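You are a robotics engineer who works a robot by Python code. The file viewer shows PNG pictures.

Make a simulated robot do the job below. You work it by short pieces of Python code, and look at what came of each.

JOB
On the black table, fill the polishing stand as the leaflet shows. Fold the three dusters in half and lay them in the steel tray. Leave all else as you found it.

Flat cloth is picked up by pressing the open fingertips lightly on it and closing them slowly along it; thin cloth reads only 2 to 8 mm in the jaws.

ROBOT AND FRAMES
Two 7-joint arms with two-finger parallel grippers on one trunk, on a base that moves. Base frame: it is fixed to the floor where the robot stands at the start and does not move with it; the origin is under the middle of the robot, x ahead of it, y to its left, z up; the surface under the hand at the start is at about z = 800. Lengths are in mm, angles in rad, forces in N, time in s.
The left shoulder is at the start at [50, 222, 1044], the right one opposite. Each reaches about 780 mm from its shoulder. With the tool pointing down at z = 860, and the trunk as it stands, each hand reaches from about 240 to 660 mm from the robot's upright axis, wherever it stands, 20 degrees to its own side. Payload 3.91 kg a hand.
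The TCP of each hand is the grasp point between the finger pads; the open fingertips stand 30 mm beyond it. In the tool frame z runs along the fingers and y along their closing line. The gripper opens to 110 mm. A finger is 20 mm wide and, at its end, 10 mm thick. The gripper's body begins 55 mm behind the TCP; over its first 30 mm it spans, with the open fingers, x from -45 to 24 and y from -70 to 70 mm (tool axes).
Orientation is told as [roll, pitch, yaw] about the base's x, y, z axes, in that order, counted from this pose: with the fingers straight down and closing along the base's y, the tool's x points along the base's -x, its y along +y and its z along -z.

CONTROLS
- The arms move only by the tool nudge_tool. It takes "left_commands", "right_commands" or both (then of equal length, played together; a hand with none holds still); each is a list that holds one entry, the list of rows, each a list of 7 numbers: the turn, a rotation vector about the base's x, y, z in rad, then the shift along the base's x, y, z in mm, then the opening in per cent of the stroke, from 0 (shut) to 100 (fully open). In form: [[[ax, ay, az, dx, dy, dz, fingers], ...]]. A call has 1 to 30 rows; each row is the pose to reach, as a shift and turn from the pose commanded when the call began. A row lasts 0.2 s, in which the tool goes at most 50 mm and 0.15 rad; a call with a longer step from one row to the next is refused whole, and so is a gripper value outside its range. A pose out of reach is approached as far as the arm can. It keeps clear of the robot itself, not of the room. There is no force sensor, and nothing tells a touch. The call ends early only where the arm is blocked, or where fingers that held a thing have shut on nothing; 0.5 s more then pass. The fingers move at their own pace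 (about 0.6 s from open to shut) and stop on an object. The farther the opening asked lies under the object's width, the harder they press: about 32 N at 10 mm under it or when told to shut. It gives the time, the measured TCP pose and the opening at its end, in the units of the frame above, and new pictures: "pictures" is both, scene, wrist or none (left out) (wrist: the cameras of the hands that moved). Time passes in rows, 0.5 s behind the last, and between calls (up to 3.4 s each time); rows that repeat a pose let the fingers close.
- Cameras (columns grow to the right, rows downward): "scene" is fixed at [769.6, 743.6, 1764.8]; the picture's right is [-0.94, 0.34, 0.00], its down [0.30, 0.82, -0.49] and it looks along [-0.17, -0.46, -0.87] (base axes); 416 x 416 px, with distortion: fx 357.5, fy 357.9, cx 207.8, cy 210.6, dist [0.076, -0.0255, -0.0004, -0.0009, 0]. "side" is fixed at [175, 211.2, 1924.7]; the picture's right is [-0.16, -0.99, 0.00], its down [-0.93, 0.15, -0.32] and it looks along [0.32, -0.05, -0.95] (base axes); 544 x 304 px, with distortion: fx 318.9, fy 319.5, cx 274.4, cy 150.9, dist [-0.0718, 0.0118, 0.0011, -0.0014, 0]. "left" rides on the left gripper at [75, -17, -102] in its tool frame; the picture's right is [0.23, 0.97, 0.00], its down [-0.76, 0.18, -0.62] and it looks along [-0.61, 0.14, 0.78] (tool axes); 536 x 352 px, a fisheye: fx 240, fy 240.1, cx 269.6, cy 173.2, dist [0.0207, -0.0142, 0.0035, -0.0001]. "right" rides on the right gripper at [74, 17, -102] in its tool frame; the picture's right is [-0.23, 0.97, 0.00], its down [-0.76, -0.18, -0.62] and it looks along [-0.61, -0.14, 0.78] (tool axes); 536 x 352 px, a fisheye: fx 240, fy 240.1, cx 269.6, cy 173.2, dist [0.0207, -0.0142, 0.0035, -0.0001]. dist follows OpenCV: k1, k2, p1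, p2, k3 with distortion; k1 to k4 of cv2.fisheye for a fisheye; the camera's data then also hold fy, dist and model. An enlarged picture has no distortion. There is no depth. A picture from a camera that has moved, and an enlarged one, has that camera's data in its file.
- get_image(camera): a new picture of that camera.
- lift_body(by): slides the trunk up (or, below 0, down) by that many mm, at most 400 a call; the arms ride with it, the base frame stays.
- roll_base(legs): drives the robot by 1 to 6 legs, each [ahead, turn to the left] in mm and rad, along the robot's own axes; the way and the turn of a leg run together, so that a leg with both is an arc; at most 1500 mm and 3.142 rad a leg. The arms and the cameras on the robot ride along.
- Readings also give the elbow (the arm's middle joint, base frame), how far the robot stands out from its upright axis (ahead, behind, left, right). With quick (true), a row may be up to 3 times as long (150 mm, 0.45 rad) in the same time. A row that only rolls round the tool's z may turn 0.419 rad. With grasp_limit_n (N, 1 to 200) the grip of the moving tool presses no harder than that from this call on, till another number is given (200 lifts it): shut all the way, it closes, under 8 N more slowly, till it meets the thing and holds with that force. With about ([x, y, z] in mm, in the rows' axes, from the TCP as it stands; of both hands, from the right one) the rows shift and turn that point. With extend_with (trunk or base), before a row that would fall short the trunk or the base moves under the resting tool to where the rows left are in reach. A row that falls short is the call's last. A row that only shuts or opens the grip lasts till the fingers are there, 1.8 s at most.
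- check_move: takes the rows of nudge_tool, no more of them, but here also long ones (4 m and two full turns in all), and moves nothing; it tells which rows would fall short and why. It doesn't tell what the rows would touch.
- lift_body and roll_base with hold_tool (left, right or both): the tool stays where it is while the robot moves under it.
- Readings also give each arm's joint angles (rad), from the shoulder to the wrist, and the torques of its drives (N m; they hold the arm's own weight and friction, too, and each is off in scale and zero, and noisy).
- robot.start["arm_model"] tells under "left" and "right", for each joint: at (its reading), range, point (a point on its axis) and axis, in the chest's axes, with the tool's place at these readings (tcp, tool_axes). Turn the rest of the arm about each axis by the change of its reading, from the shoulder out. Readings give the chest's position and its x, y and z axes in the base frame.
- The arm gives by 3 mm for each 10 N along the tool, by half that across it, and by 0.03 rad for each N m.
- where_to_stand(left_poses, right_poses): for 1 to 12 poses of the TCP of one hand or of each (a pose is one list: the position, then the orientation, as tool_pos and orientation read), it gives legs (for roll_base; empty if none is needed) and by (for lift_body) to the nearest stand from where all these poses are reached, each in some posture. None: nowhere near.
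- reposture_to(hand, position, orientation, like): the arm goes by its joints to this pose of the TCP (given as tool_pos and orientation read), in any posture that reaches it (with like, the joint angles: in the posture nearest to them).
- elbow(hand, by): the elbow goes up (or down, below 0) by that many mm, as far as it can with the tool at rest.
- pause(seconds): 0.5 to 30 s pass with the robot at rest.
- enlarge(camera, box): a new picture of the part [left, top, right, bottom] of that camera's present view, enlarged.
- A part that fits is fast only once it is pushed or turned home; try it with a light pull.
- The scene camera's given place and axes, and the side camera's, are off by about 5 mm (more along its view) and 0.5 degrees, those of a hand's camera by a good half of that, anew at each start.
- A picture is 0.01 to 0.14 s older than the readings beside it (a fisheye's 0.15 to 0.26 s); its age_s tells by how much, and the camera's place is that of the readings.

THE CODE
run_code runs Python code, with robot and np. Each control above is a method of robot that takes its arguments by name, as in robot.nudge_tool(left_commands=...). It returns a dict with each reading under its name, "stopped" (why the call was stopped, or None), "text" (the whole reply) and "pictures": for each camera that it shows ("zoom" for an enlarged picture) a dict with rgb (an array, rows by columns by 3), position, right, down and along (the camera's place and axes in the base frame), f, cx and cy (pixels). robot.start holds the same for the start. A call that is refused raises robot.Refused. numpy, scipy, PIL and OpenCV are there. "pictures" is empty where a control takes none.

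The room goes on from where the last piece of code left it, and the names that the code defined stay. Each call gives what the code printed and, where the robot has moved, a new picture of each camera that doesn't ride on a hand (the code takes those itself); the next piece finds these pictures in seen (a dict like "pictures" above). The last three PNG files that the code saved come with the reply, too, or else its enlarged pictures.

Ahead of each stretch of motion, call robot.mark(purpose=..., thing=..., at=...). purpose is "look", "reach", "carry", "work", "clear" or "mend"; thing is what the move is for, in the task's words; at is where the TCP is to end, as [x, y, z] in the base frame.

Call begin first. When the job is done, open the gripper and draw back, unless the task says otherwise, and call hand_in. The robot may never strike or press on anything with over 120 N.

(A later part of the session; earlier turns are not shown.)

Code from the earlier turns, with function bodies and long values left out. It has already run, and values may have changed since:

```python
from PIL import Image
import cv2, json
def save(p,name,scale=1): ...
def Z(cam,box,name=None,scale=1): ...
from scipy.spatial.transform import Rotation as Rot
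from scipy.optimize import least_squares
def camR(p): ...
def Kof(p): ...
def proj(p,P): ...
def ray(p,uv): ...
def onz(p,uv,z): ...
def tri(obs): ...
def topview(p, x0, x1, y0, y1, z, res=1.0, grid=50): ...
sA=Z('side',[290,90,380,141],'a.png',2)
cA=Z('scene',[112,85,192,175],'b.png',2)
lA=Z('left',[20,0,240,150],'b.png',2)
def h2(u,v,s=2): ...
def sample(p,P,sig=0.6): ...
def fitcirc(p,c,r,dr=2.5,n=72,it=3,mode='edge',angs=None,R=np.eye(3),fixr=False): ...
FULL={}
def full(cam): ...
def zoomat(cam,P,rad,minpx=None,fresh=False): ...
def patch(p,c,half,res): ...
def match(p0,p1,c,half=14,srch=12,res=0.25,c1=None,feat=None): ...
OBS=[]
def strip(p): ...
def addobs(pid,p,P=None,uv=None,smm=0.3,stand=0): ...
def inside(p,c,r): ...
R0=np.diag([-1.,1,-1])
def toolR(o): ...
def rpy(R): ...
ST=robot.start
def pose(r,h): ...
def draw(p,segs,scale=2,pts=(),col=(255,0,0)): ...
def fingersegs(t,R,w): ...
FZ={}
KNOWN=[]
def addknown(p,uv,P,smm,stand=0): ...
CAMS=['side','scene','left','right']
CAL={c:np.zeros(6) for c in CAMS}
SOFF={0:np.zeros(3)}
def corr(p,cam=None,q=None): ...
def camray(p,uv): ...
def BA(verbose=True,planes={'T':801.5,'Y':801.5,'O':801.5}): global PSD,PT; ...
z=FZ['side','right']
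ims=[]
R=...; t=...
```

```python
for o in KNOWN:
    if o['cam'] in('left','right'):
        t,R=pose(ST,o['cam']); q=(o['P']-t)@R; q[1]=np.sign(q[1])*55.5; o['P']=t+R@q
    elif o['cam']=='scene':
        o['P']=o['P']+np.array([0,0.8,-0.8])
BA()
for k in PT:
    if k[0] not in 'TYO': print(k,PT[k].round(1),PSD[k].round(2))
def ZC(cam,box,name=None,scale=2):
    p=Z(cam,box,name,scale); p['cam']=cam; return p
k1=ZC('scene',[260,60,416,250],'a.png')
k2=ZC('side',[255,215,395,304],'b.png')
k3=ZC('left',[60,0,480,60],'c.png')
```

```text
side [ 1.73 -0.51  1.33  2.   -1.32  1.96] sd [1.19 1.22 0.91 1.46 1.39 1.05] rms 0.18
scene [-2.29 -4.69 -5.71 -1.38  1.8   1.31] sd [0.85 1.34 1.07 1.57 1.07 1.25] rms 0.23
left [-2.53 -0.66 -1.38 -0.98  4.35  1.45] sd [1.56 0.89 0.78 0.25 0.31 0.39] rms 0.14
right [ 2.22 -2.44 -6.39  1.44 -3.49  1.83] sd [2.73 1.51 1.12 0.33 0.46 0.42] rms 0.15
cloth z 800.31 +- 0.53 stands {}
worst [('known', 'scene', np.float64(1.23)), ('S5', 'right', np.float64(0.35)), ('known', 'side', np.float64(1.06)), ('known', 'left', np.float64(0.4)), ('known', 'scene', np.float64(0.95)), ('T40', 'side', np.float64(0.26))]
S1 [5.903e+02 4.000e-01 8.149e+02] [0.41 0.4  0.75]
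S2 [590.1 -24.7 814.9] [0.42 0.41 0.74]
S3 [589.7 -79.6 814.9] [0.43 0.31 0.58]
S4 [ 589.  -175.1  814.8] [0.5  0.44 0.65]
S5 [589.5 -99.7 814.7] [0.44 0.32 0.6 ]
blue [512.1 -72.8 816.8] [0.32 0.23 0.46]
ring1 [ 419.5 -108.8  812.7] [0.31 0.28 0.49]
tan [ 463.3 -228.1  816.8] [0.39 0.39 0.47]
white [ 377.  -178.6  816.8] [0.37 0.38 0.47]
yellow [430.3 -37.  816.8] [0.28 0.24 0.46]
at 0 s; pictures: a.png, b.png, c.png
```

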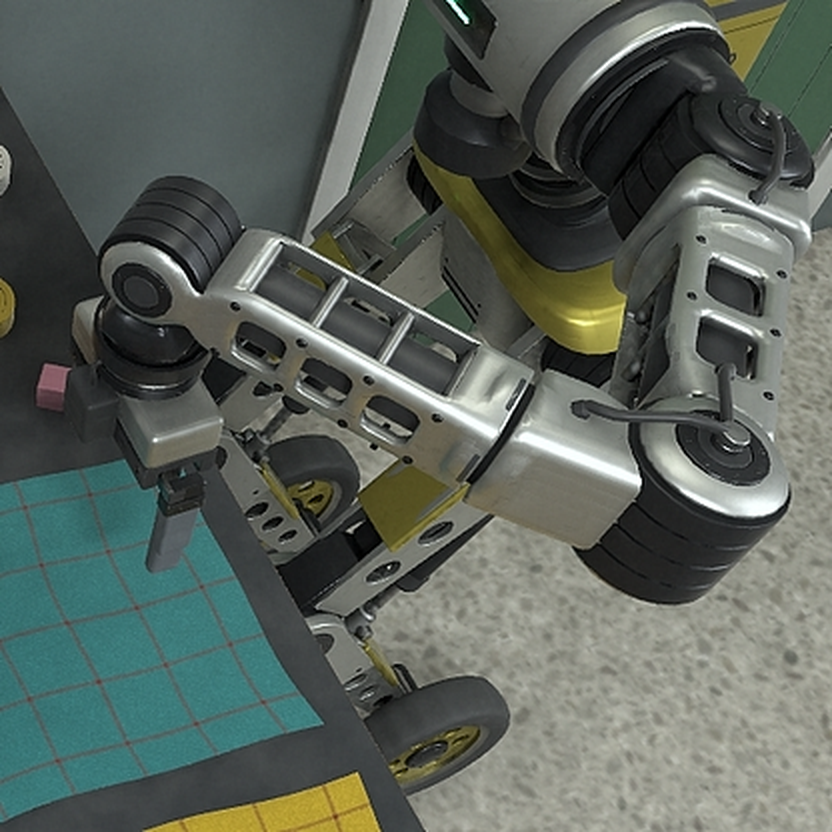

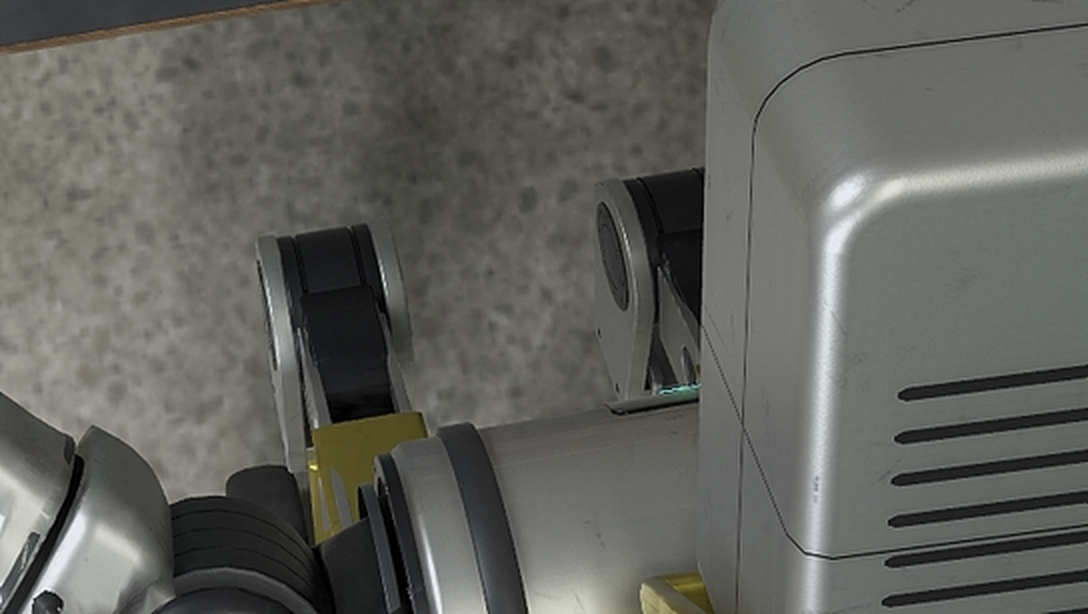

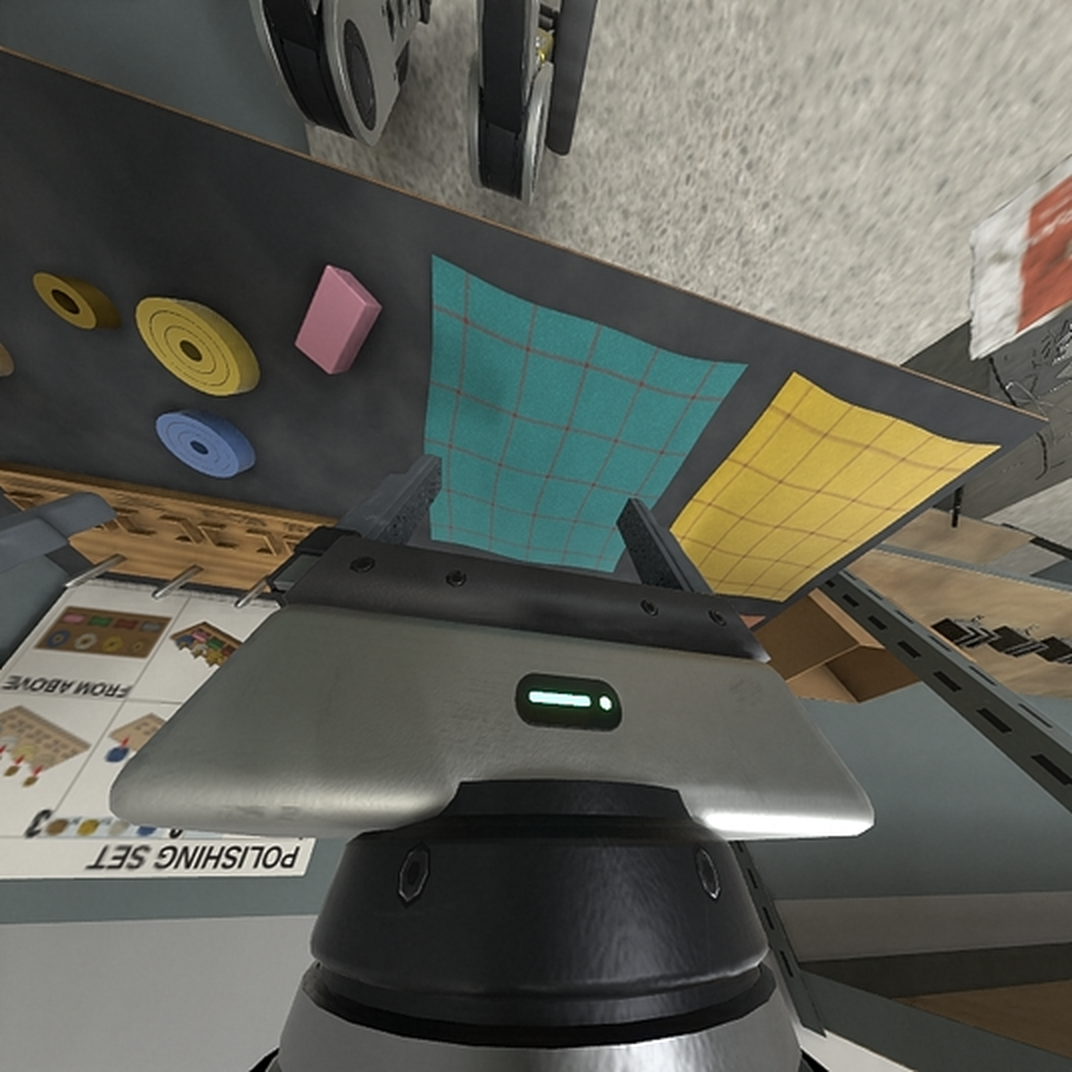

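```python
C=corr
print('right knee cap',tri([(C(k2),h2(612,255)),(C(k3),h2(360,75)),]))
print('right knee cap',tri([(C(k2),h2(612,255)),(C(lA),h2(755,155)),]))
print('left knee cap',tri([(C(k2),h2(266,310)),(C(k3),h2(540,135)),]))
print('left wheel hub on z=130..', [onz(C(k1),h2(427,755),z).round() for z in (100,130,160)])
print('right wheel hub', [onz(C(k1),h2(305,498),z).round() for z in (100,130,160)])
print('hip yellow front-left', [onz(C(k1),h2(560,345),z).round() for z in (650,700,750,800,850)])
print('hip yellow front-right', [onz(C(k1),h2(418,165),z).round() for z in (650,700,750,800,850)])
print('wall-floor in left cam',onz(C(k3),[h2(305,125),h2(310,150)],0).round(), onz(C(lA),[h2(640,262),h2(650,322)],0).round())
print('wall-floor scene',onz(C(k1),[h2(820,232),h2(832,226)],0).round())
f1=ZC('side',[0,0,160,304],'a.png')
f2=ZC('side',[380,0,544,304],'b.png')
f3=ZC('scene',[200,0,416,200],'c.png')
```

```text
right knee cap (array([158.67683129, -71.60118473, 426.44977836]), [0.89, 0.89])
right knee cap (array([158.39175932, -70.99974905, 427.61428597]), [1.37, 1.37])
left knee cap (array([161.21247083, 166.5142545 , 465.43800248]), [1.32, 1.32])
left wheel hub on z=130.. [array([[-65., 197., 100.]]), array([[-50., 207., 130.]]), array([[-35., 217., 160.]])]
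right wheel hub [array([[ -99., -177.,  100.]]), array([[ -83., -161.,  130.]]), array([[ -68., -144.,  160.]])]
hip yellow front-left [array([[-105.,   57.,  650.]]), array([[-66.,  88., 700.]]), array([[-26., 118., 750.]]), array([[ 13., 149., 800.]]), array([[ 52., 180., 850.]])]
hip yellow front-right [array([[ -96., -188.,  650.]]), array([[ -57., -146.,  700.]]), array([[ -18., -104.,  750.]]), array([[ 21., -62., 800.]]), array([[ 60., -20., 850.]])]
wall-floor in left cam [[ 110. -400.    0.]
 [ 144. -400.    0.]] [[ 110. -399.    0.]
 [ 149. -401.    0.]]
wall-floor scene [[-1100.  -400.     0.]
 [-1124.  -404.     0.]]
at 0 s; pictures: a.png, b.png, c.png
```

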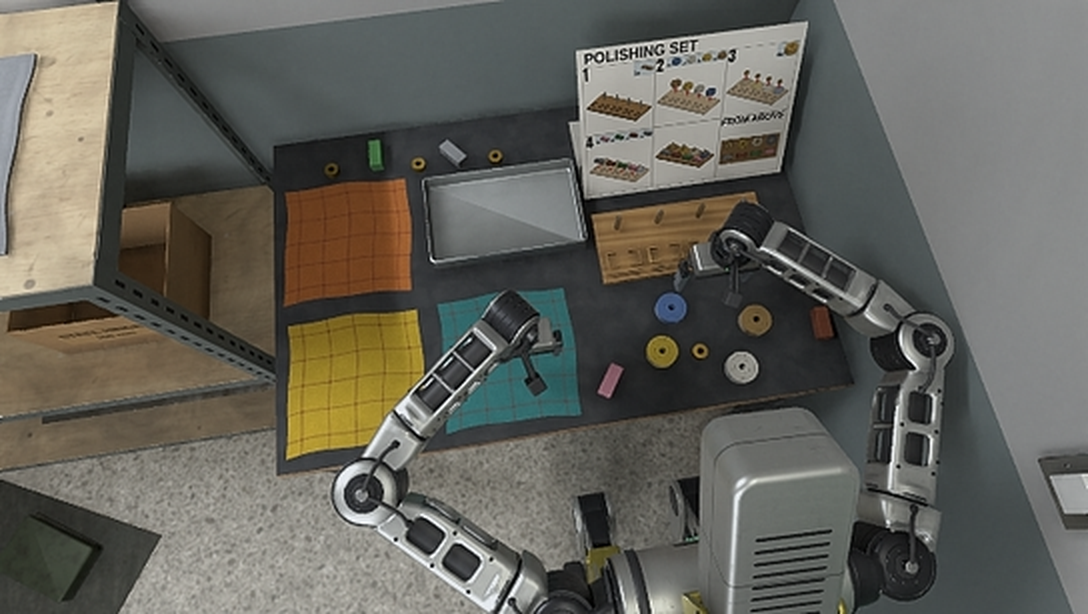

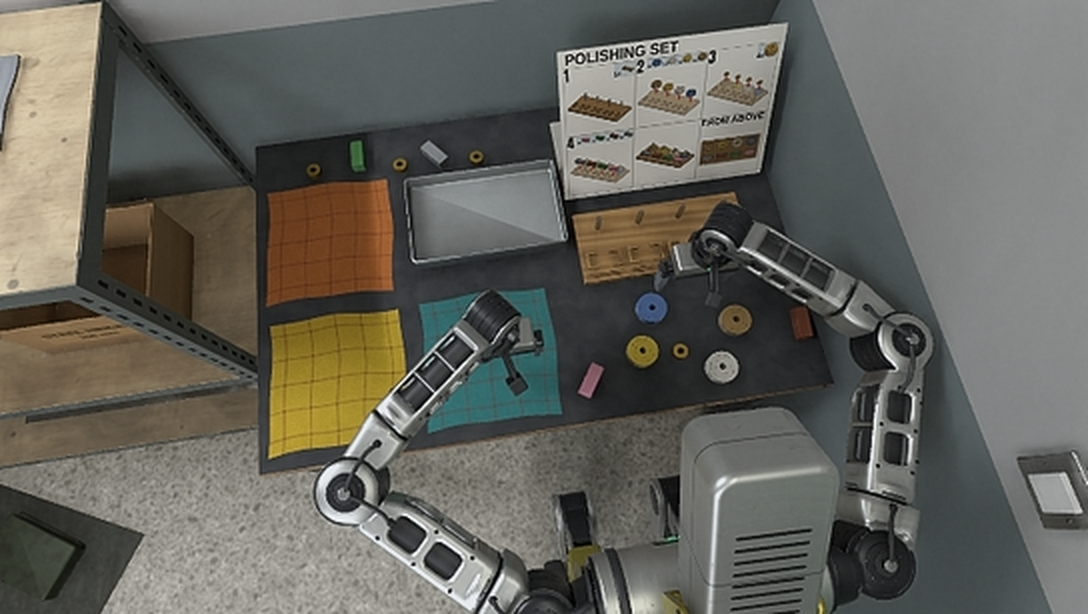

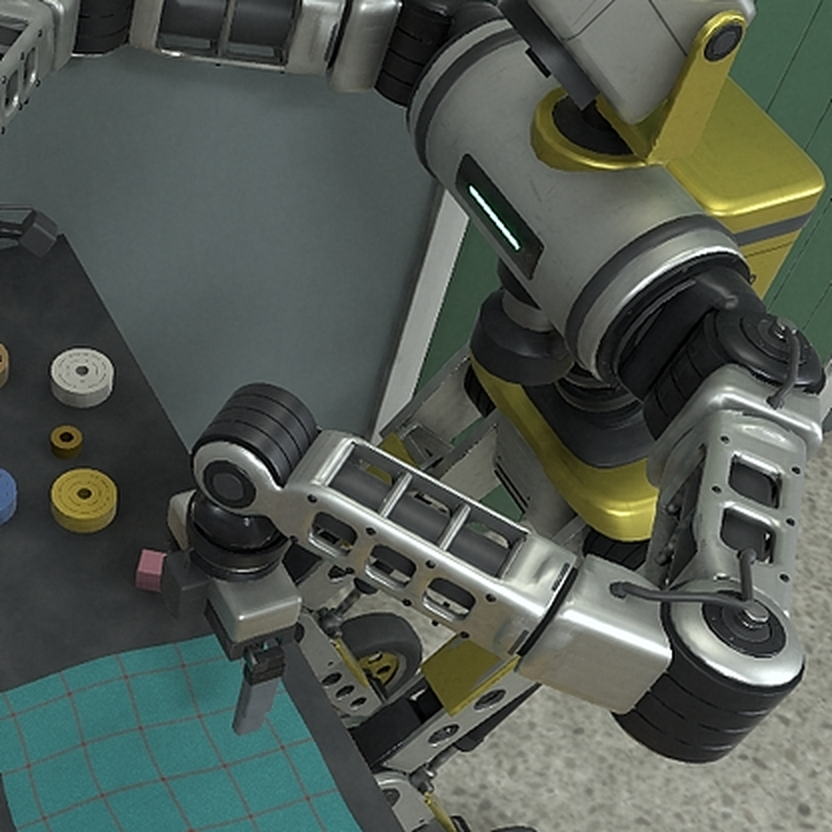

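```python
def endstand(legs,s=(0,0,0)):
    x,y,h=s
    for d,a in legs or []:
        if abs(a)<1e-6: x+=d*np.cos(h);y+=d*np.sin(h)
        else:
            r=d/a; x+=r*(np.sin(h+a)-np.sin(h)); y+=-r*(np.cos(h+a)-np.cos(h)); h+=a
    return round(x),round(y),round(h,2)
for y in (222,450):
  for x in (740,780,820,850,880,900):
    r=robot.where_to_stand(left_poses=[[x,y,828,0,0,0]]); print('L',x,y,None if r['legs'] is None else endstand(r['legs']),r['by'])
for x in (680,720,760,800,840):
    r=robot.where_to_stand(left_poses=[[x,420,828,0,0,0]],right_poses=[[x,20,828,0,0,0]]); print('LR',x,None if r['legs'] is None else endstand(r['legs']),r['by'])
print([onz(C(k1),h2(452,150),z).round() for z in (850,880,910,940)])
print([onz(C(k1),h2(425,100),z).round() for z in (850,880,910,940)])
```

```text
L 740 222 (150, 0, -0.26) 0.0
L 780 222 (75, 150, -1.05) 0.0
L 820 222 (75, 75, -1.05) 0.0
L 850 222 (75, 225, -1.57) 0.0
L 880 222 None None
L 900 222 None None
L 740 450 (150, 225, -0.26) 0.0
L 780 450 (150, 225, -0.26) 0.0
L 820 450 (75, 300, -1.05) 0.0
L 850 450 (75, 450, -1.57) 0.0
L 880 450 None None
L 900 450 None None
LR 680 (150, 225, 0.0) 0.0
LR 720 (150, 225, 0.0) 0.0
LR 760 None None
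LR 800 None None
LR 840 None None
[array([[ 26., -26., 850.]]), array([[ 51.,  -0., 880.]]), array([[ 75.,  25., 910.]]), array([[100.,  50., 940.]])]
[array([[ 18., -84., 850.]]), array([[ 43., -57., 880.]]), array([[ 68., -30., 910.]]), array([[ 92.,  -2., 940.]])]
at 0 s; pictures: scene, side
```

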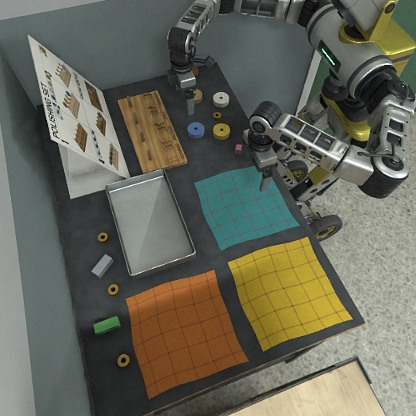

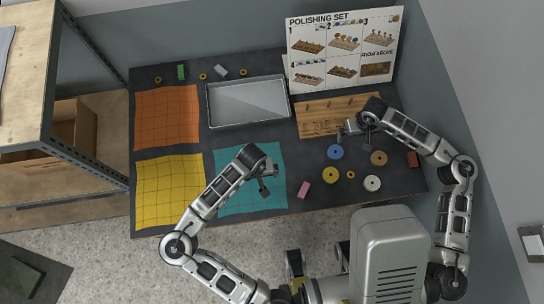

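```python
b1=ZC('scene',[300,60,390,150],'a.png')
b2=ZC('scene',[270,130,360,220],'b.png')
b3=ZC('scene',[200,310,400,416],'c.png')
```

```text
at 0 s; pictures: a.png, b.png, c.png
```

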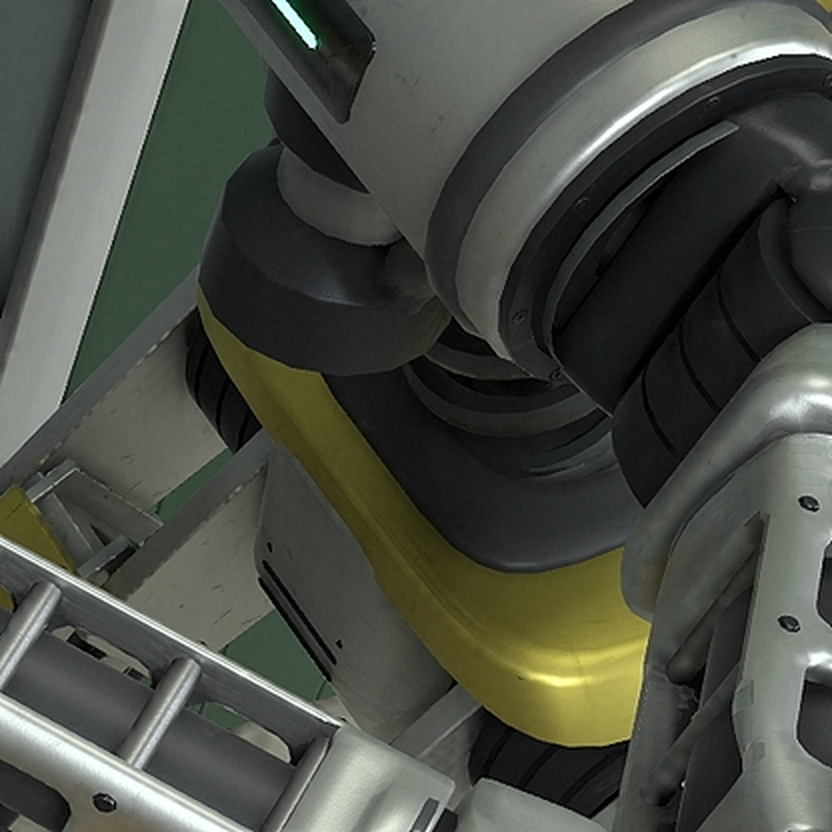

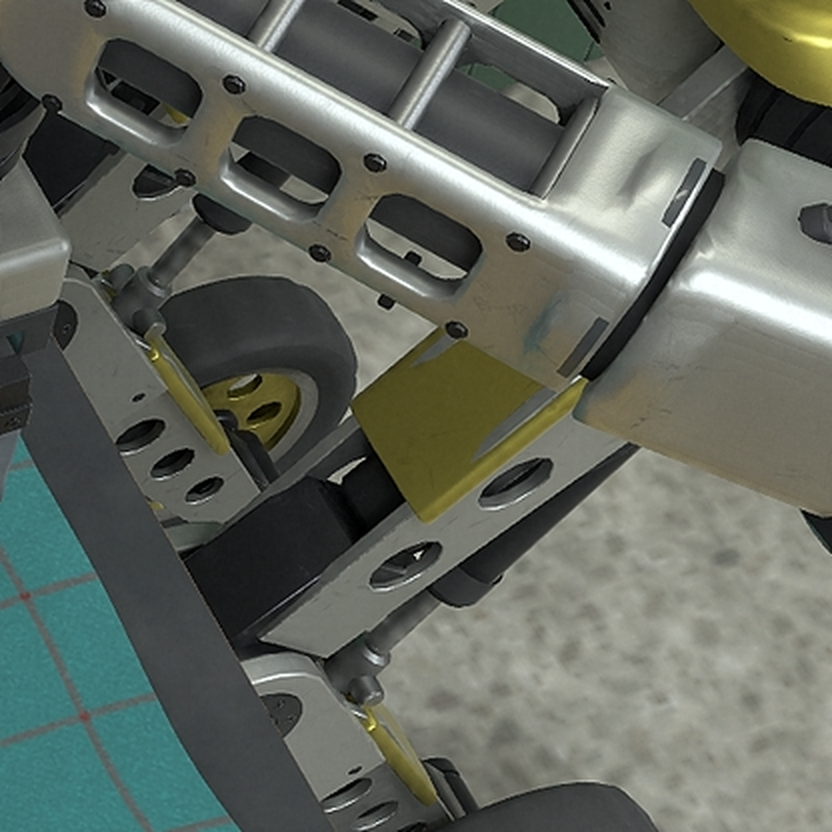

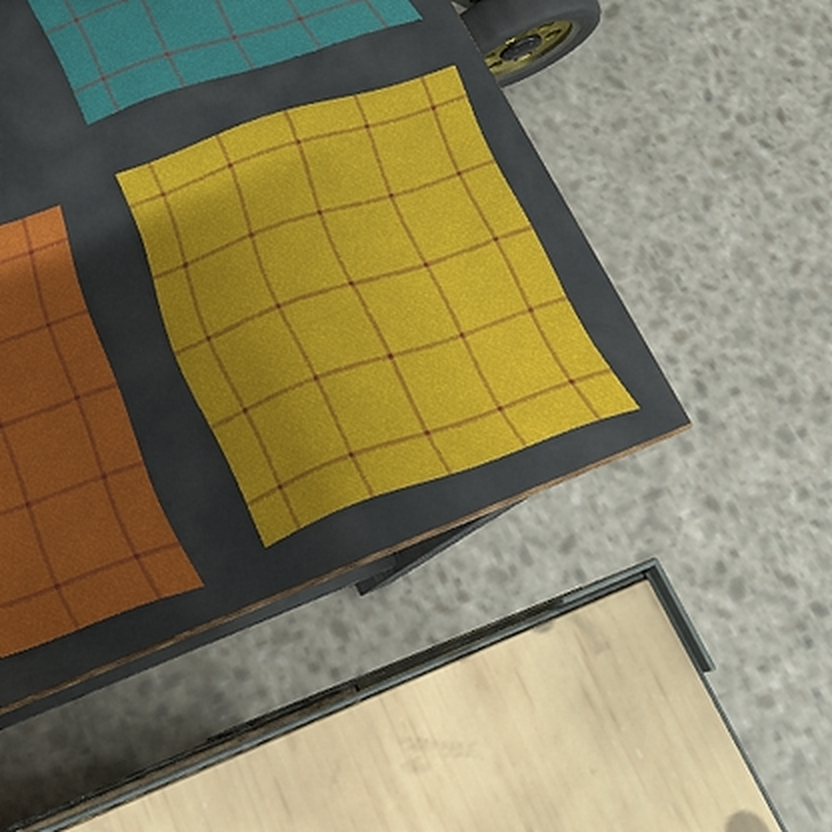

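```python
def mirror(p,uvL,uvR):
    p=C(p); f=lambda X: np.concatenate([proj(p,X)[0]-uvL,proj(p,X*[1,-1,1])[0]-uvR])
    s=least_squares(f,[0,50,700]); return s.x.round(1),s.fun.round(1)
print('screws',mirror(b1,h2(339,645),h2(269,547)))
print('notch',mirror(b1,h2(378,578),h2(268,437)))
print('hip motor',mirror(b1,h2(472,770),h2(243,450)))
for z in (740,760,780,800,820):
    print(z,onz(C(b1),[h2(200,300),h2(240,385),h2(430,650),h2(520,735),h2(570,746),h2(630,740),h2(400,480),h2(500,570),h2(560,570)],z)[:,:2].round().tolist())
for z in (880,900,920): print('waist',z,onz(C(b1),[h2(202,270),h2(240,345),h2(330,374),h2(420,355)],z)[:,:2].round().tolist())
print('leg foot',onz(C(b3),h2(360,592),0).round())
print('shelf corner',tri([(C(b3),h2(655,561)),(C(f1),h2(110,287))]))
print('shelf post',onz(C(f1),[h2(110,287)],1400).round())
```

```text
screws (array([-18.4,  28.8, 705.5]), array([-0.1,  0. ,  0.1, -0. ]))
notch (array([ -7.9,  41.6, 760.9]), array([-1.2,  0.9,  1.2, -0.9]))
hip motor (array([-48.4,  94.8, 688.4]), array([ 0.2, -0.1, -0.2,  0.1]))
740 [[-35.0, -138.0], [-27.0, -88.0], [-25.0, 67.0], [-36.0, 117.0], [-51.0, 129.0], [-75.0, 134.0], [-62.0, -17.0], [-74.0, 40.0], [-97.0, 48.0]]
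760 [[-20.0, -121.0], [-11.0, -71.0], [-10.0, 80.0], [-20.0, 129.0], [-35.0, 141.0], [-58.0, 146.0], [-45.0, -2.0], [-58.0, 54.0], [-80.0, 62.0]]
780 [[-4.0, -103.0], [5.0, -55.0], [6.0, 93.0], [-4.0, 142.0], [-19.0, 153.0], [-42.0, 158.0], [-29.0, 12.0], [-41.0, 67.0], [-63.0, 75.0]]
800 [[12.0, -86.0], [20.0, -39.0], [21.0, 107.0], [12.0, 154.0], [-3.0, 165.0], [-25.0, 170.0], [-13.0, 27.0], [-25.0, 81.0], [-46.0, 89.0]]
820 [[28.0, -69.0], [36.0, -23.0], [37.0, 120.0], [27.0, 166.0], [13.0, 177.0], [-9.0, 182.0], [3.0, 42.0], [-8.0, 95.0], [-29.0, 103.0]]
waist 880 [[67.0, -31.0], [73.0, 8.0], [49.0, 33.0], [14.0, 36.0]]
waist 900 [[83.0, -13.0], [89.0, 25.0], [66.0, 49.0], [31.0, 52.0]]
waist 920 [[99.0, 4.0], [104.0, 42.0], [82.0, 65.0], [48.0, 68.0]]
leg foot [[368. 678.   0.]]
shelf corner (array([ 539.49100492,  744.63285374, 1182.74745783]), [6.39, 6.39])
shelf post [[ 435.  583. 1400.]]
at 0 s; pictures: none, as the robot has not moved
```

```python
PEG=[]
for s,c in zip([(217,174),(480,135),(740,99),(1001,62)],[(378,600),(315,422),(252,259),(195,103)]):
    X,e=tri([(C(sA),h2(*s)),(C(cA),h2(*c))]); PEG.append(X); print('tip',X.round(1),e)
def circ(c,r,R=np.eye(3)): 
    a=np.linspace(0,2*np.pi,49); return np.array(c)+np.stack([r*np.cos(a),r*np.sin(a),0*a],1)@R.T
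segs=[]
for X in PEG: segs+= [circ(X,3),circ([X[0],X[1],814.8],5.5)]
save(draw(C(sA),segs),'a.png')
save(topview(C(sA),570,750,-120,60,822.8,0.2,grid=10),'b.png')
save(topview(C(cA),570,680,-310,60,822.8,0.25,grid=10),'c.png')
```

```text
tip [ 6.964e+02 -4.000e-01  8.621e+02] [0.1, 0.1]
tip [696.  -83.7 863.6] [0.17, 0.17]
tip [ 696.8 -167.7  862.2] [0.24, 0.24]
tip [ 696.8 -252.1  862.1] [0.23, 0.23]
at 0 s; pictures: a.png, b.png, c.png
```

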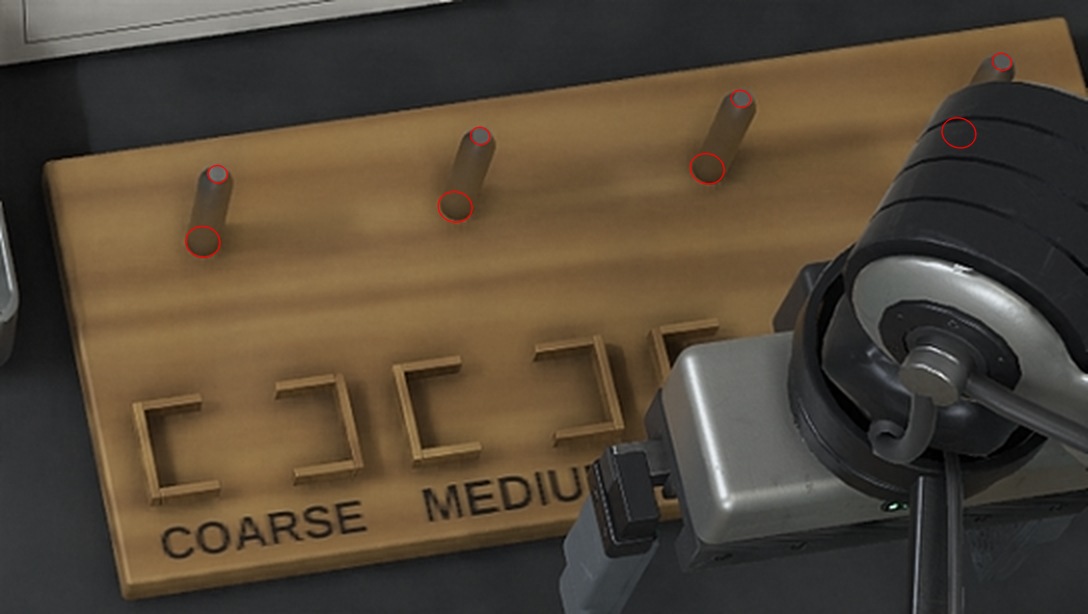

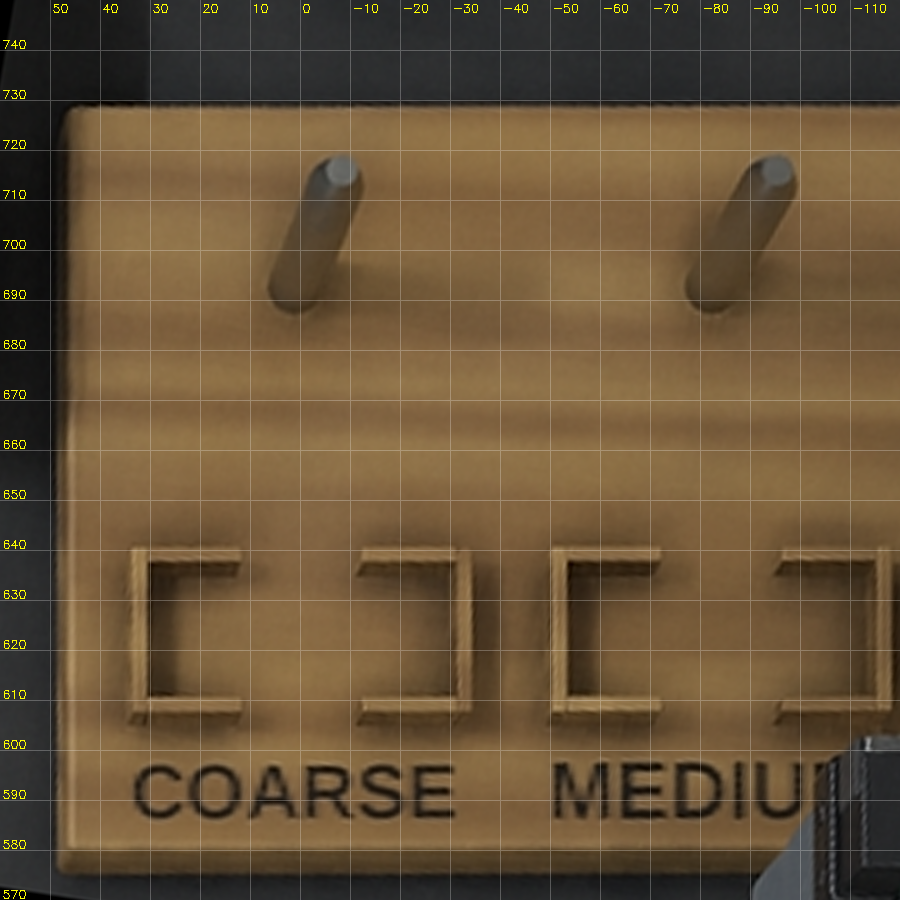

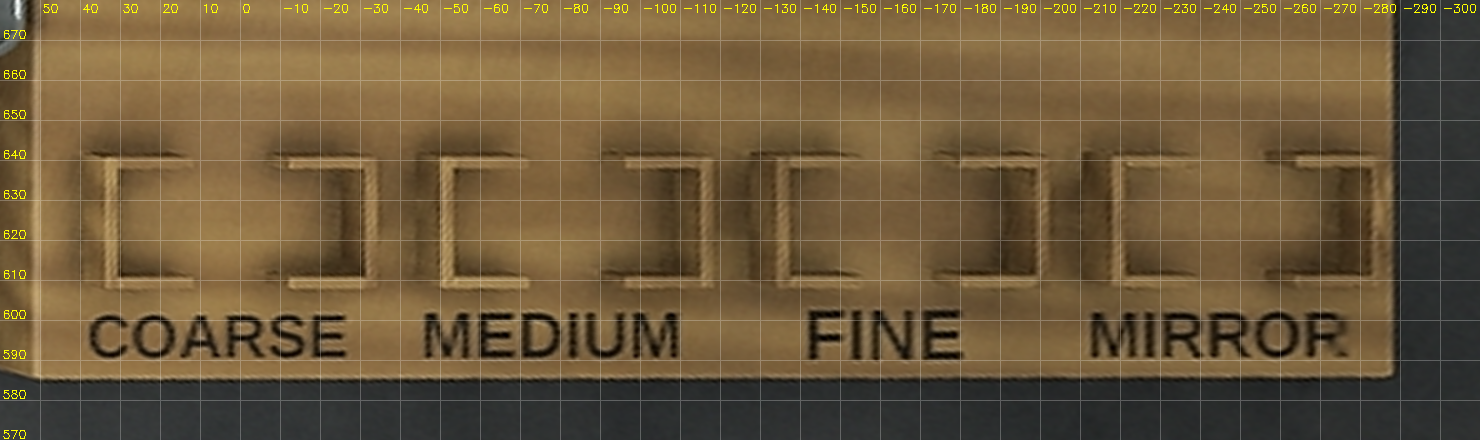

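```python
PEG=[np.array([696.5,-0.2-84*i,862.3]) for i in range(4)]
POCK=[np.array([624.4,-0.2-84*i,814.8]) for i in range(4)]
ZT=798.8
RING={}
for k,c in dict(ring2=[905,222,812.7],ring3=[908,385,812.7],ring4=[922,570,812.7]).items():
    o=[]
    for cam in('side','scene'):
        z=zoomat(cam,c,30); c1,r,e=fitcirc(C(z),c,14,dr=5,it=4); c2,r2,e2=fitcirc(C(z),c1,6.25); 
        o.append((C(z),proj(C(z),(c1+c2)/2)[0])); addobs(k,z,uv=o[-1][1],smm=0.2); print(k,cam,c1.round(1),round(r,2),c2.round(1),round(r2,2))
    print(tri(o)); RING[k]=tri(o)[0]
ims=[];BZ={}
for k,c in dict(pink=[392,72],brown=[437,-345],grey=[920,308],green=[940,472]).items():
    col=[]
    for cam in('side','scene'):
        z=zoomat(cam,c+[810],45); BZ[k,cam]=z
        col.append(topview(C(z),c[0]-45,c[0]+45,c[1]-45,c[1]+45,822,0.2,grid=10))
    ims.append(np.vstack(col))
save(np.hstack(ims),'a.png')
```

```text
ring2 side [902.6 221.5 812.7] 14.02 [902.6 221.5 812.7] 6.22
ring2 scene [902.1 221.5 812.7] 14.0 [902.2 221.5 812.7] 6.28
(array([902.19093199, 221.58094369, 813.09666401]), [0.13, 0.13])
ring3 side [909.  384.3 812.7] 14.01 [909.  384.3 812.7] 6.26
ring3 scene [908.6 384.3 812.7] 13.99 [908.6 384.3 812.7] 6.28
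(array([908.65143795, 384.31370896, 813.04988662]), [0.16, 0.16])
ring4 side [923.8 565.6 812.7] 14.04 [923.8 565.6 812.7] 6.27
ring4 scene [923.2 565.5 812.7] 14.01 [923.3 565.5 812.7] 6.3
(array([923.26742478, 565.47211397, 813.28627457]), [0.16, 0.16])
at 0 s; pictures: a.png
```

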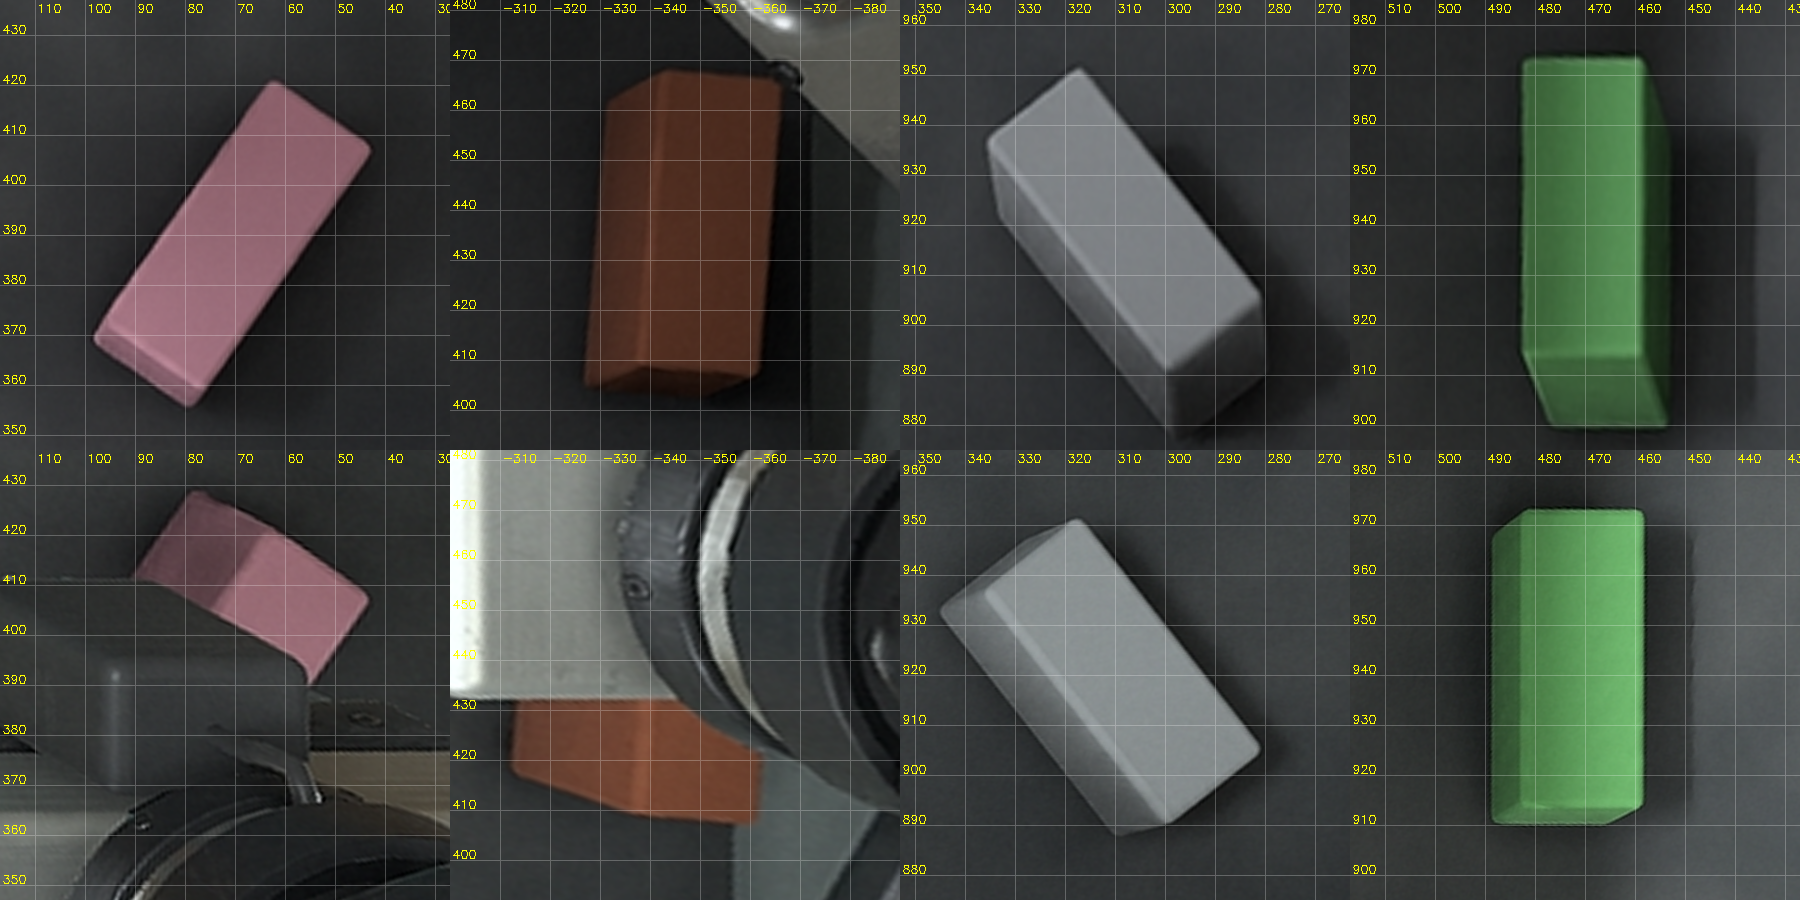

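```python
BAR=dict(pink=(np.array([389.6,69.7]),np.radians(-34.8)),brown=(np.array([437.6,-352.1]),np.radians(-4.6)),grey=(np.array([920.8,308.4]),np.radians(38.3)),green=(np.array([943.6,470.6]),0.0))
AM=ST['arm_model']
def rodr(a,t):
    a=a/np.linalg.norm(a);K=np.array([[0,-a[2],a[1]],[a[2],0,-a[0]],[-a[1],a[0],0]]);return np.eye(3)+np.sin(t)*K+(1-np.cos(t))*K@K
def FK(h,q):
    m=AM[h];R=np.eye(3);t=np.zeros(3);pts=[];axs=[]
    for i in range(7):
        p=np.array(m['point'][i]);a=np.array(m['axis'][i])
        pts.append(R@p+t);axs.append(R@a)
        Ri=rodr(a,q[i]-m['at'][i]); t=t+R@(p-Ri@p); R=R@Ri
    return R@np.array(m['tcp'])+t,R@np.array(m['tool_axes']).T,np.array(pts),np.array(axs)
def Rz(a): return Rot.from_euler('z',a).as_matrix()
def TR(yaw,tilt=0,roll=0):
    # degrees; tilt>0: fingers point towards the yaw direction (away from the camera)
    return Rot.from_euler('ZYX',[yaw,-tilt,roll],degrees=True).as_matrix()@R0
def IK(h,P,R,base,q0=None,ez=None,zc=1044.2):
    B=Rz(base[2]); Pc=(np.array(P,float)-[base[0],base[1],zc])@B; Rc=B.T@R
    q0=np.array(AM[h]['at'] if q0 is None else q0,float)
    def f(q):
        t,Rr,pts,ax=FK(h,q)
        e=pts[3][2]-(0.5*pts[5][2]+5 if ez is None else 0.5*pts[5][2]+ez)
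        return np.concatenate([t-Pc,200*Rot.from_matrix(Rr@Rc.T).as_rotvec(),[0.02*e],0.01*(q-q0)])
    lo=np.array(AM[h]['range'])[:,0].copy();hi=np.array(AM[h]['range'])[:,1].copy(); lo[6]=-9;hi[6]=9
    s=least_squares(f,np.clip(q0,lo+1e-3,hi-1e-3),bounds=(lo,hi))
    t,Rr,pts,ax=FK(h,s.x)
    q=s.x.copy()
    return q,np.linalg.norm(s.fun[:6]),pts[3]@B.T+[base[0],base[1],zc],np.linalg.norm(pts[5]-pts[1])
def grip(c,zlow,R):
    # TCP so that the pad's tip centre is over c (xy) and its lowest corner at zlow
    return np.array([c[0],c[1],zlow+10*abs(R[2,0])])-30*R[:,2]
def rep(h,name,P,R,base,q0=None):
    q,e,el,d=IK(h,P,R,base,q0); print(f'{h[0]} {name:10s} err{e:5.1f} d{d:4.0f} elbow',el.round(),'q',q.round(2)); return q
np.set_printoptions(suppress=True,linewidth=200)
base=(205,210,-0.42)
for k in('tan','yellow','white','blue','ring1'):
    R=TR(-45,10); rep('right',k,grip(PT[k],802,R),R,base)
for i in range(4):
    R=TR(-45,10); rep('right',f'peg{i}',grip(PEG[i],875,R),R,base)
R=TR(-94.6,15); rep('right','brown',grip(BAR['brown'][0],809,R),R,base)
for y in (0,-180):
    R=TR(y,15); rep('right',f'pock2 {y}',grip(POCK[1],825,R),R,base,[1.7,.4,-1.5,1.3,-1.5,1.7,-2.3+(y<0)*3])
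R=TR(-34.8,0); rep('right','pink',grip(BAR['pink'][0],809,R),R,base)
R=TR(-90,0); rep('right','pock4',grip(POCK[3],825,R),R,base)
```

```text
r tan        err  0.0 d 335 elbow [ 170. -311. 1037.] q [ 1.52  1.18 -1.6   2.06 -1.79  1.46 -1.88]
r yellow     err  0.0 d 244 elbow [ 297. -278. 1037.] q [ 1.55  0.74 -1.65  2.42 -1.81  1.6  -1.09]
r white      err  0.0 d 236 elbow [ 107. -307. 1037.] q [ 1.48  1.39 -1.58  2.45 -1.83  1.49 -1.71]
r blue       err  0.0 d 328 elbow [ 307. -273. 1037.] q [ 1.55  0.7  -1.63  2.09 -1.8   1.55 -1.37]
r ring1      err  0.0 d 243 elbow [ 212. -307. 1037.] q [ 1.54  1.04 -1.64  2.42 -1.83  1.55 -1.38]
r peg0       err  0.0 d 513 elbow [ 431. -135. 1074.] q [ 1.67  0.07 -1.55  1.15 -1.67  1.61 -1.7 ]
r peg1       err  0.0 d 514 elbow [ 408. -177. 1074.] q [ 1.67  0.23 -1.57  1.15 -1.66  1.58 -1.86]
r peg2       err  0.0 d 528 elbow [ 388. -203. 1074.] q [ 1.68  0.34 -1.59  1.04 -1.65  1.55 -2.07]
r peg3       err  0.0 d 554 elbow [ 382. -211. 1074.] q [ 1.68  0.37 -1.62  0.81 -1.62  1.51 -2.34]
r brown      err  0.0 d 399 elbow [ 154. -312. 1039.] q [ 1.53  1.24 -1.59  1.78 -1.85  1.57 -1.36]
r pock2 0    err  0.0 d 414 elbow [ 335. -255. 1047.] q [ 1.58  0.59 -1.6   1.71 -1.74  1.35 -2.42]
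r pock2 -180 err  0.0 d 526 elbow [ 408. -178. 1047.] q [ 1.58  0.23 -1.61  1.06 -1.44  1.79  0.41]
r pink       err  0.0 d 245 elbow [ 377. -218. 1042.] q [ 1.57  0.41 -1.63  2.42 -1.62  1.53 -0.94]
r pock4      err  0.0 d 522 elbow [ 336. -254. 1050.] q [ 1.59  0.59 -1.62  1.08 -1.54  1.55 -1.49]
at 0 s; pictures: none, as the robot has not moved
```

```python
for k,yaw,t,i,yaw2 in (('ring2',5,15,0,-25),('ring4',32,20,1,-35),('ring3',14,30,2,-43)):
    R=TR(yaw,t); rep('left',k,grip(RING[k],802,R),R,base)
    R=TR(yaw2,t); rep('left',f'peg{i}',grip(PEG[i],875,R),R,base)
R=TR(38.3,20); rep('left','grey',grip(BAR['grey'][0],809,R),R,base)
R=TR(90,20); q=rep('left','pock1',grip(POCK[0],825,R),R,base,[1.8,.4,-1.6,1,-1.4,1.7,0])
R=TR(180,-20); rep('left','green',grip(BAR['green'][0],809,R),R,base,q)
R=TR(90,-20); q=rep('left','pock3',grip(POCK[2],825,R),R,base,q)
tS=zoomat('side',[765,220,815],175); tC=zoomat('scene',[765,220,815],175)
save(np.hstack([topview(C(tS),640,900,40,400,835,0.5,grid=20),topview(C(tC),640,900,40,400,835,0.5,grid=20)]),'a.png')
w=ZC('side',[60,0,200,100],'b.png')
```

```text
l ring2      err  0.0 d 535 elbow [ 638.  417. 1036.] q [ 1.54  0.57 -1.62  0.99 -1.77  1.35 -2.19]
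l peg0       err  0.0 d 480 elbow [ 627.  311. 1072.] q [ 1.66  0.21 -1.55  1.36 -1.73  1.52 -2.  ]
l ring4      err  0.0 d 536 elbow [ 576.  576. 1033.] q [ 1.49  1.15 -1.56  0.98 -1.82  1.26 -2.29]
l peg1       err  0.0 d 525 elbow [ 599.  245. 1070.] q [ 1.66 -0.03 -1.56  1.06 -1.78  1.41 -2.22]
l ring3      err  0.0 d 464 elbow [ 592.  554. 1026.] q [ 1.46  1.06 -1.56  1.45 -2.1   1.24 -1.97]
l peg2       err  0.0 d 559 elbow [ 559.  190. 1062.] q [ 1.64 -0.26 -1.59  0.76 -1.85  1.2  -2.39]
l grey       err  0.0 d 537 elbow [ 636.  440. 1037.] q [ 1.54  0.65 -1.62  0.97 -1.9   1.46 -1.7 ]
l pock1      err  0.0 d 547 elbow [ 576.  209. 1045.] q [ 1.58 -0.18 -1.62  0.88 -1.57  1.88 -0.1 ]
l green      err  0.0 d 534 elbow [ 592.  553. 1037.] q [ 1.53  1.06 -1.59  1.   -1.69  1.18  0.39]
l pock3      err  0.0 d 562 elbow [ 558.  188. 1045.] q [ 1.58 -0.27 -1.63  0.72 -1.46  1.19 -0.17]
at 0 s; pictures: a.png, b.png
```

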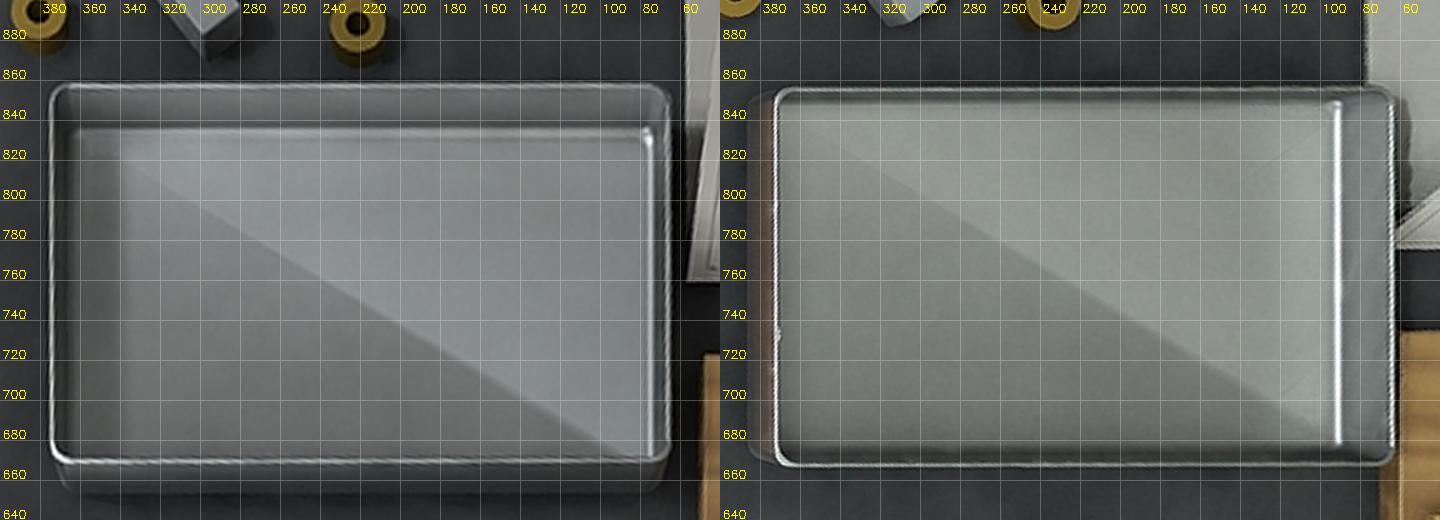

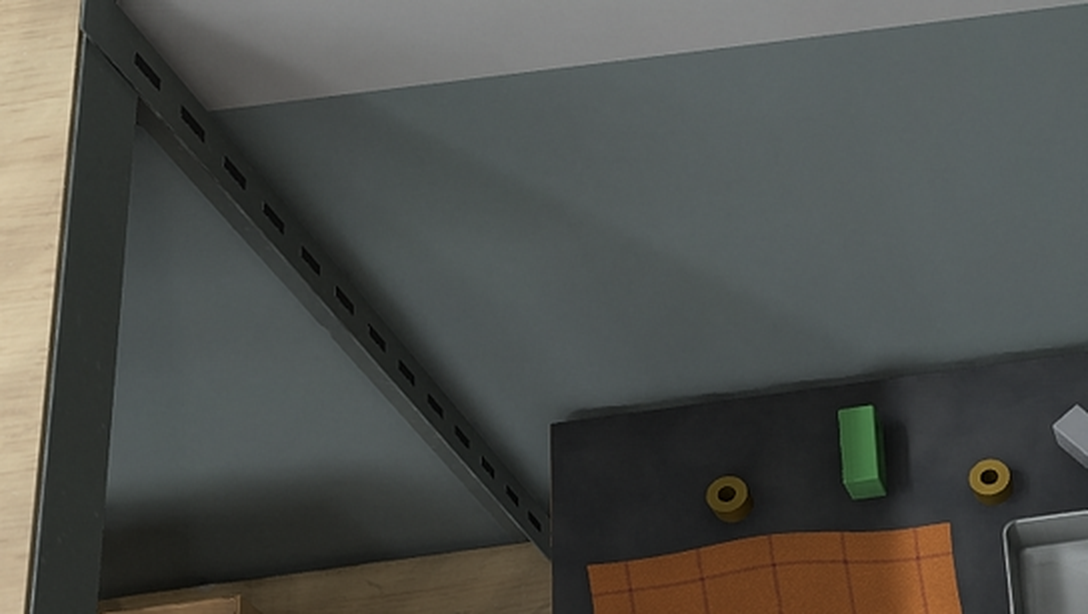

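```python
LAST=ST
def show(r,keys=('time_s','stopped')):
    global LAST; LAST=r
    print('t',r.get('time_s'),'stopped',r.get('stopped'),'base',r.get('robot x, y, heading'),'chest',r.get('chest position'))
    for h in('left','right'):
        if h+'_tool_pos' in r: print(' ',h,r[h+'_tool_pos'],r[h+'_orientation'],'w',r[h+'_width'],'elbow',r[h+'_elbow'],'q',r[h+'_joint angles'])
robot.mark(purpose='reach',thing='polishing wheels',at=[632,-127,922])
r=robot.roll_base(legs=[[0,1.1],[188,0],[140,-1.52]])
print(r['text']); show(r)
```

```text
time_s: 11.5
left_tool_pos: [654.3, 369.1, 943.2]
left_orientation: [0.0, 0.0, -0.157]
left_width: 110.0
left_joint angles: [1.826, 0.894, -1.607, 1.796, -1.379, 1.693, -2.227]
left_joint torques: [11.22, -0.18, 6.25, -1.82, -0.14, -0.38, -0.08]
left_elbow: [500.0, 610.0, 1094.0]
right_tool_pos: [686.8, -1.8, 921.9]
right_orientation: [0.0, 0.0, -0.159]
right_width: 110.0
right_joint angles: [1.689, 0.457, -1.534, 1.304, -1.491, 1.684, -2.288]
right_joint torques: [16.11, 0.55, 6.16, -0.73, 0.17, -0.11, -0.18]
right_elbow: [454.0, -170.0, 1078.0]
trunk travel left (down, up): [-286.0, 196.0]
robot x, y, heading: [188.3, 212.7, -0.16]
stands out: [580.0, 290.0, 500.0, 400.0]
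chest position: [187.7, 213.2, 1044.2]
chest axes: [[0.9874, -0.1584, 0.0], [0.1584, 0.9874, 0.0], [0.0, 0.0, 1.0]]
stopped in leg 3: the robot was blocked (the scanner: something stands in the base's way); the commanded pose is now the measured one
t 11.5 stopped stopped in leg 3: the robot was blocked (the scanner: something stands in the base's way); the commanded pose is now the measured one base [188.3, 212.7, -0.16] chest [187.7, 213.2, 1044.2]
  left [654.3, 369.1, 943.2] [0.0, 0.0, -0.157] w 110.0 elbow [500.0, 610.0, 1094.0] q [1.826, 0.894, -1.607, 1.796, -1.379, 1.693, -2.227]
  right [686.8, -1.8, 921.9] [0.0, 0.0, -0.159] w 110.0 elbow [454.0, -170.0, 1078.0] q [1.689, 0.457, -1.534, 1.304, -1.491, 1.684, -2.288]
at 12 s; pictures: scene, side
```

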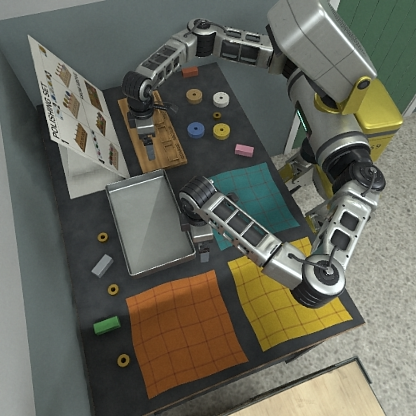

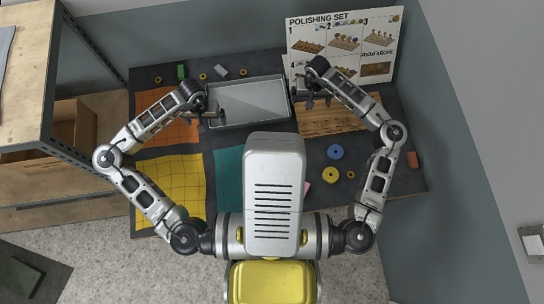

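```python
for c in CAMS: full(c)
save(FULL['right'],'a.png',2); save(FULL['left'],'b.png',2)
zr=zoomat('right',[660,-40,830],60)
segs=[]
for X in PEG: segs+= [circ(X,3),circ([X[0],X[1],814.8],5.5)]
def rect(c,lx,ly,z,yaw=0):
    return np.array([c[0],c[1],z])+np.array([[a*lx/2,b*ly/2,0] for a,b in((1,1),(1,-1),(-1,-1),(-1,1),(1,1))])@Rz(yaw).T
for X in POCK: segs.append(rect(X,27.5,62,822.8))
save(draw(C(zr),segs),'c.png')
```

```text
at 12 s; pictures: a.png, b.png, c.png
```

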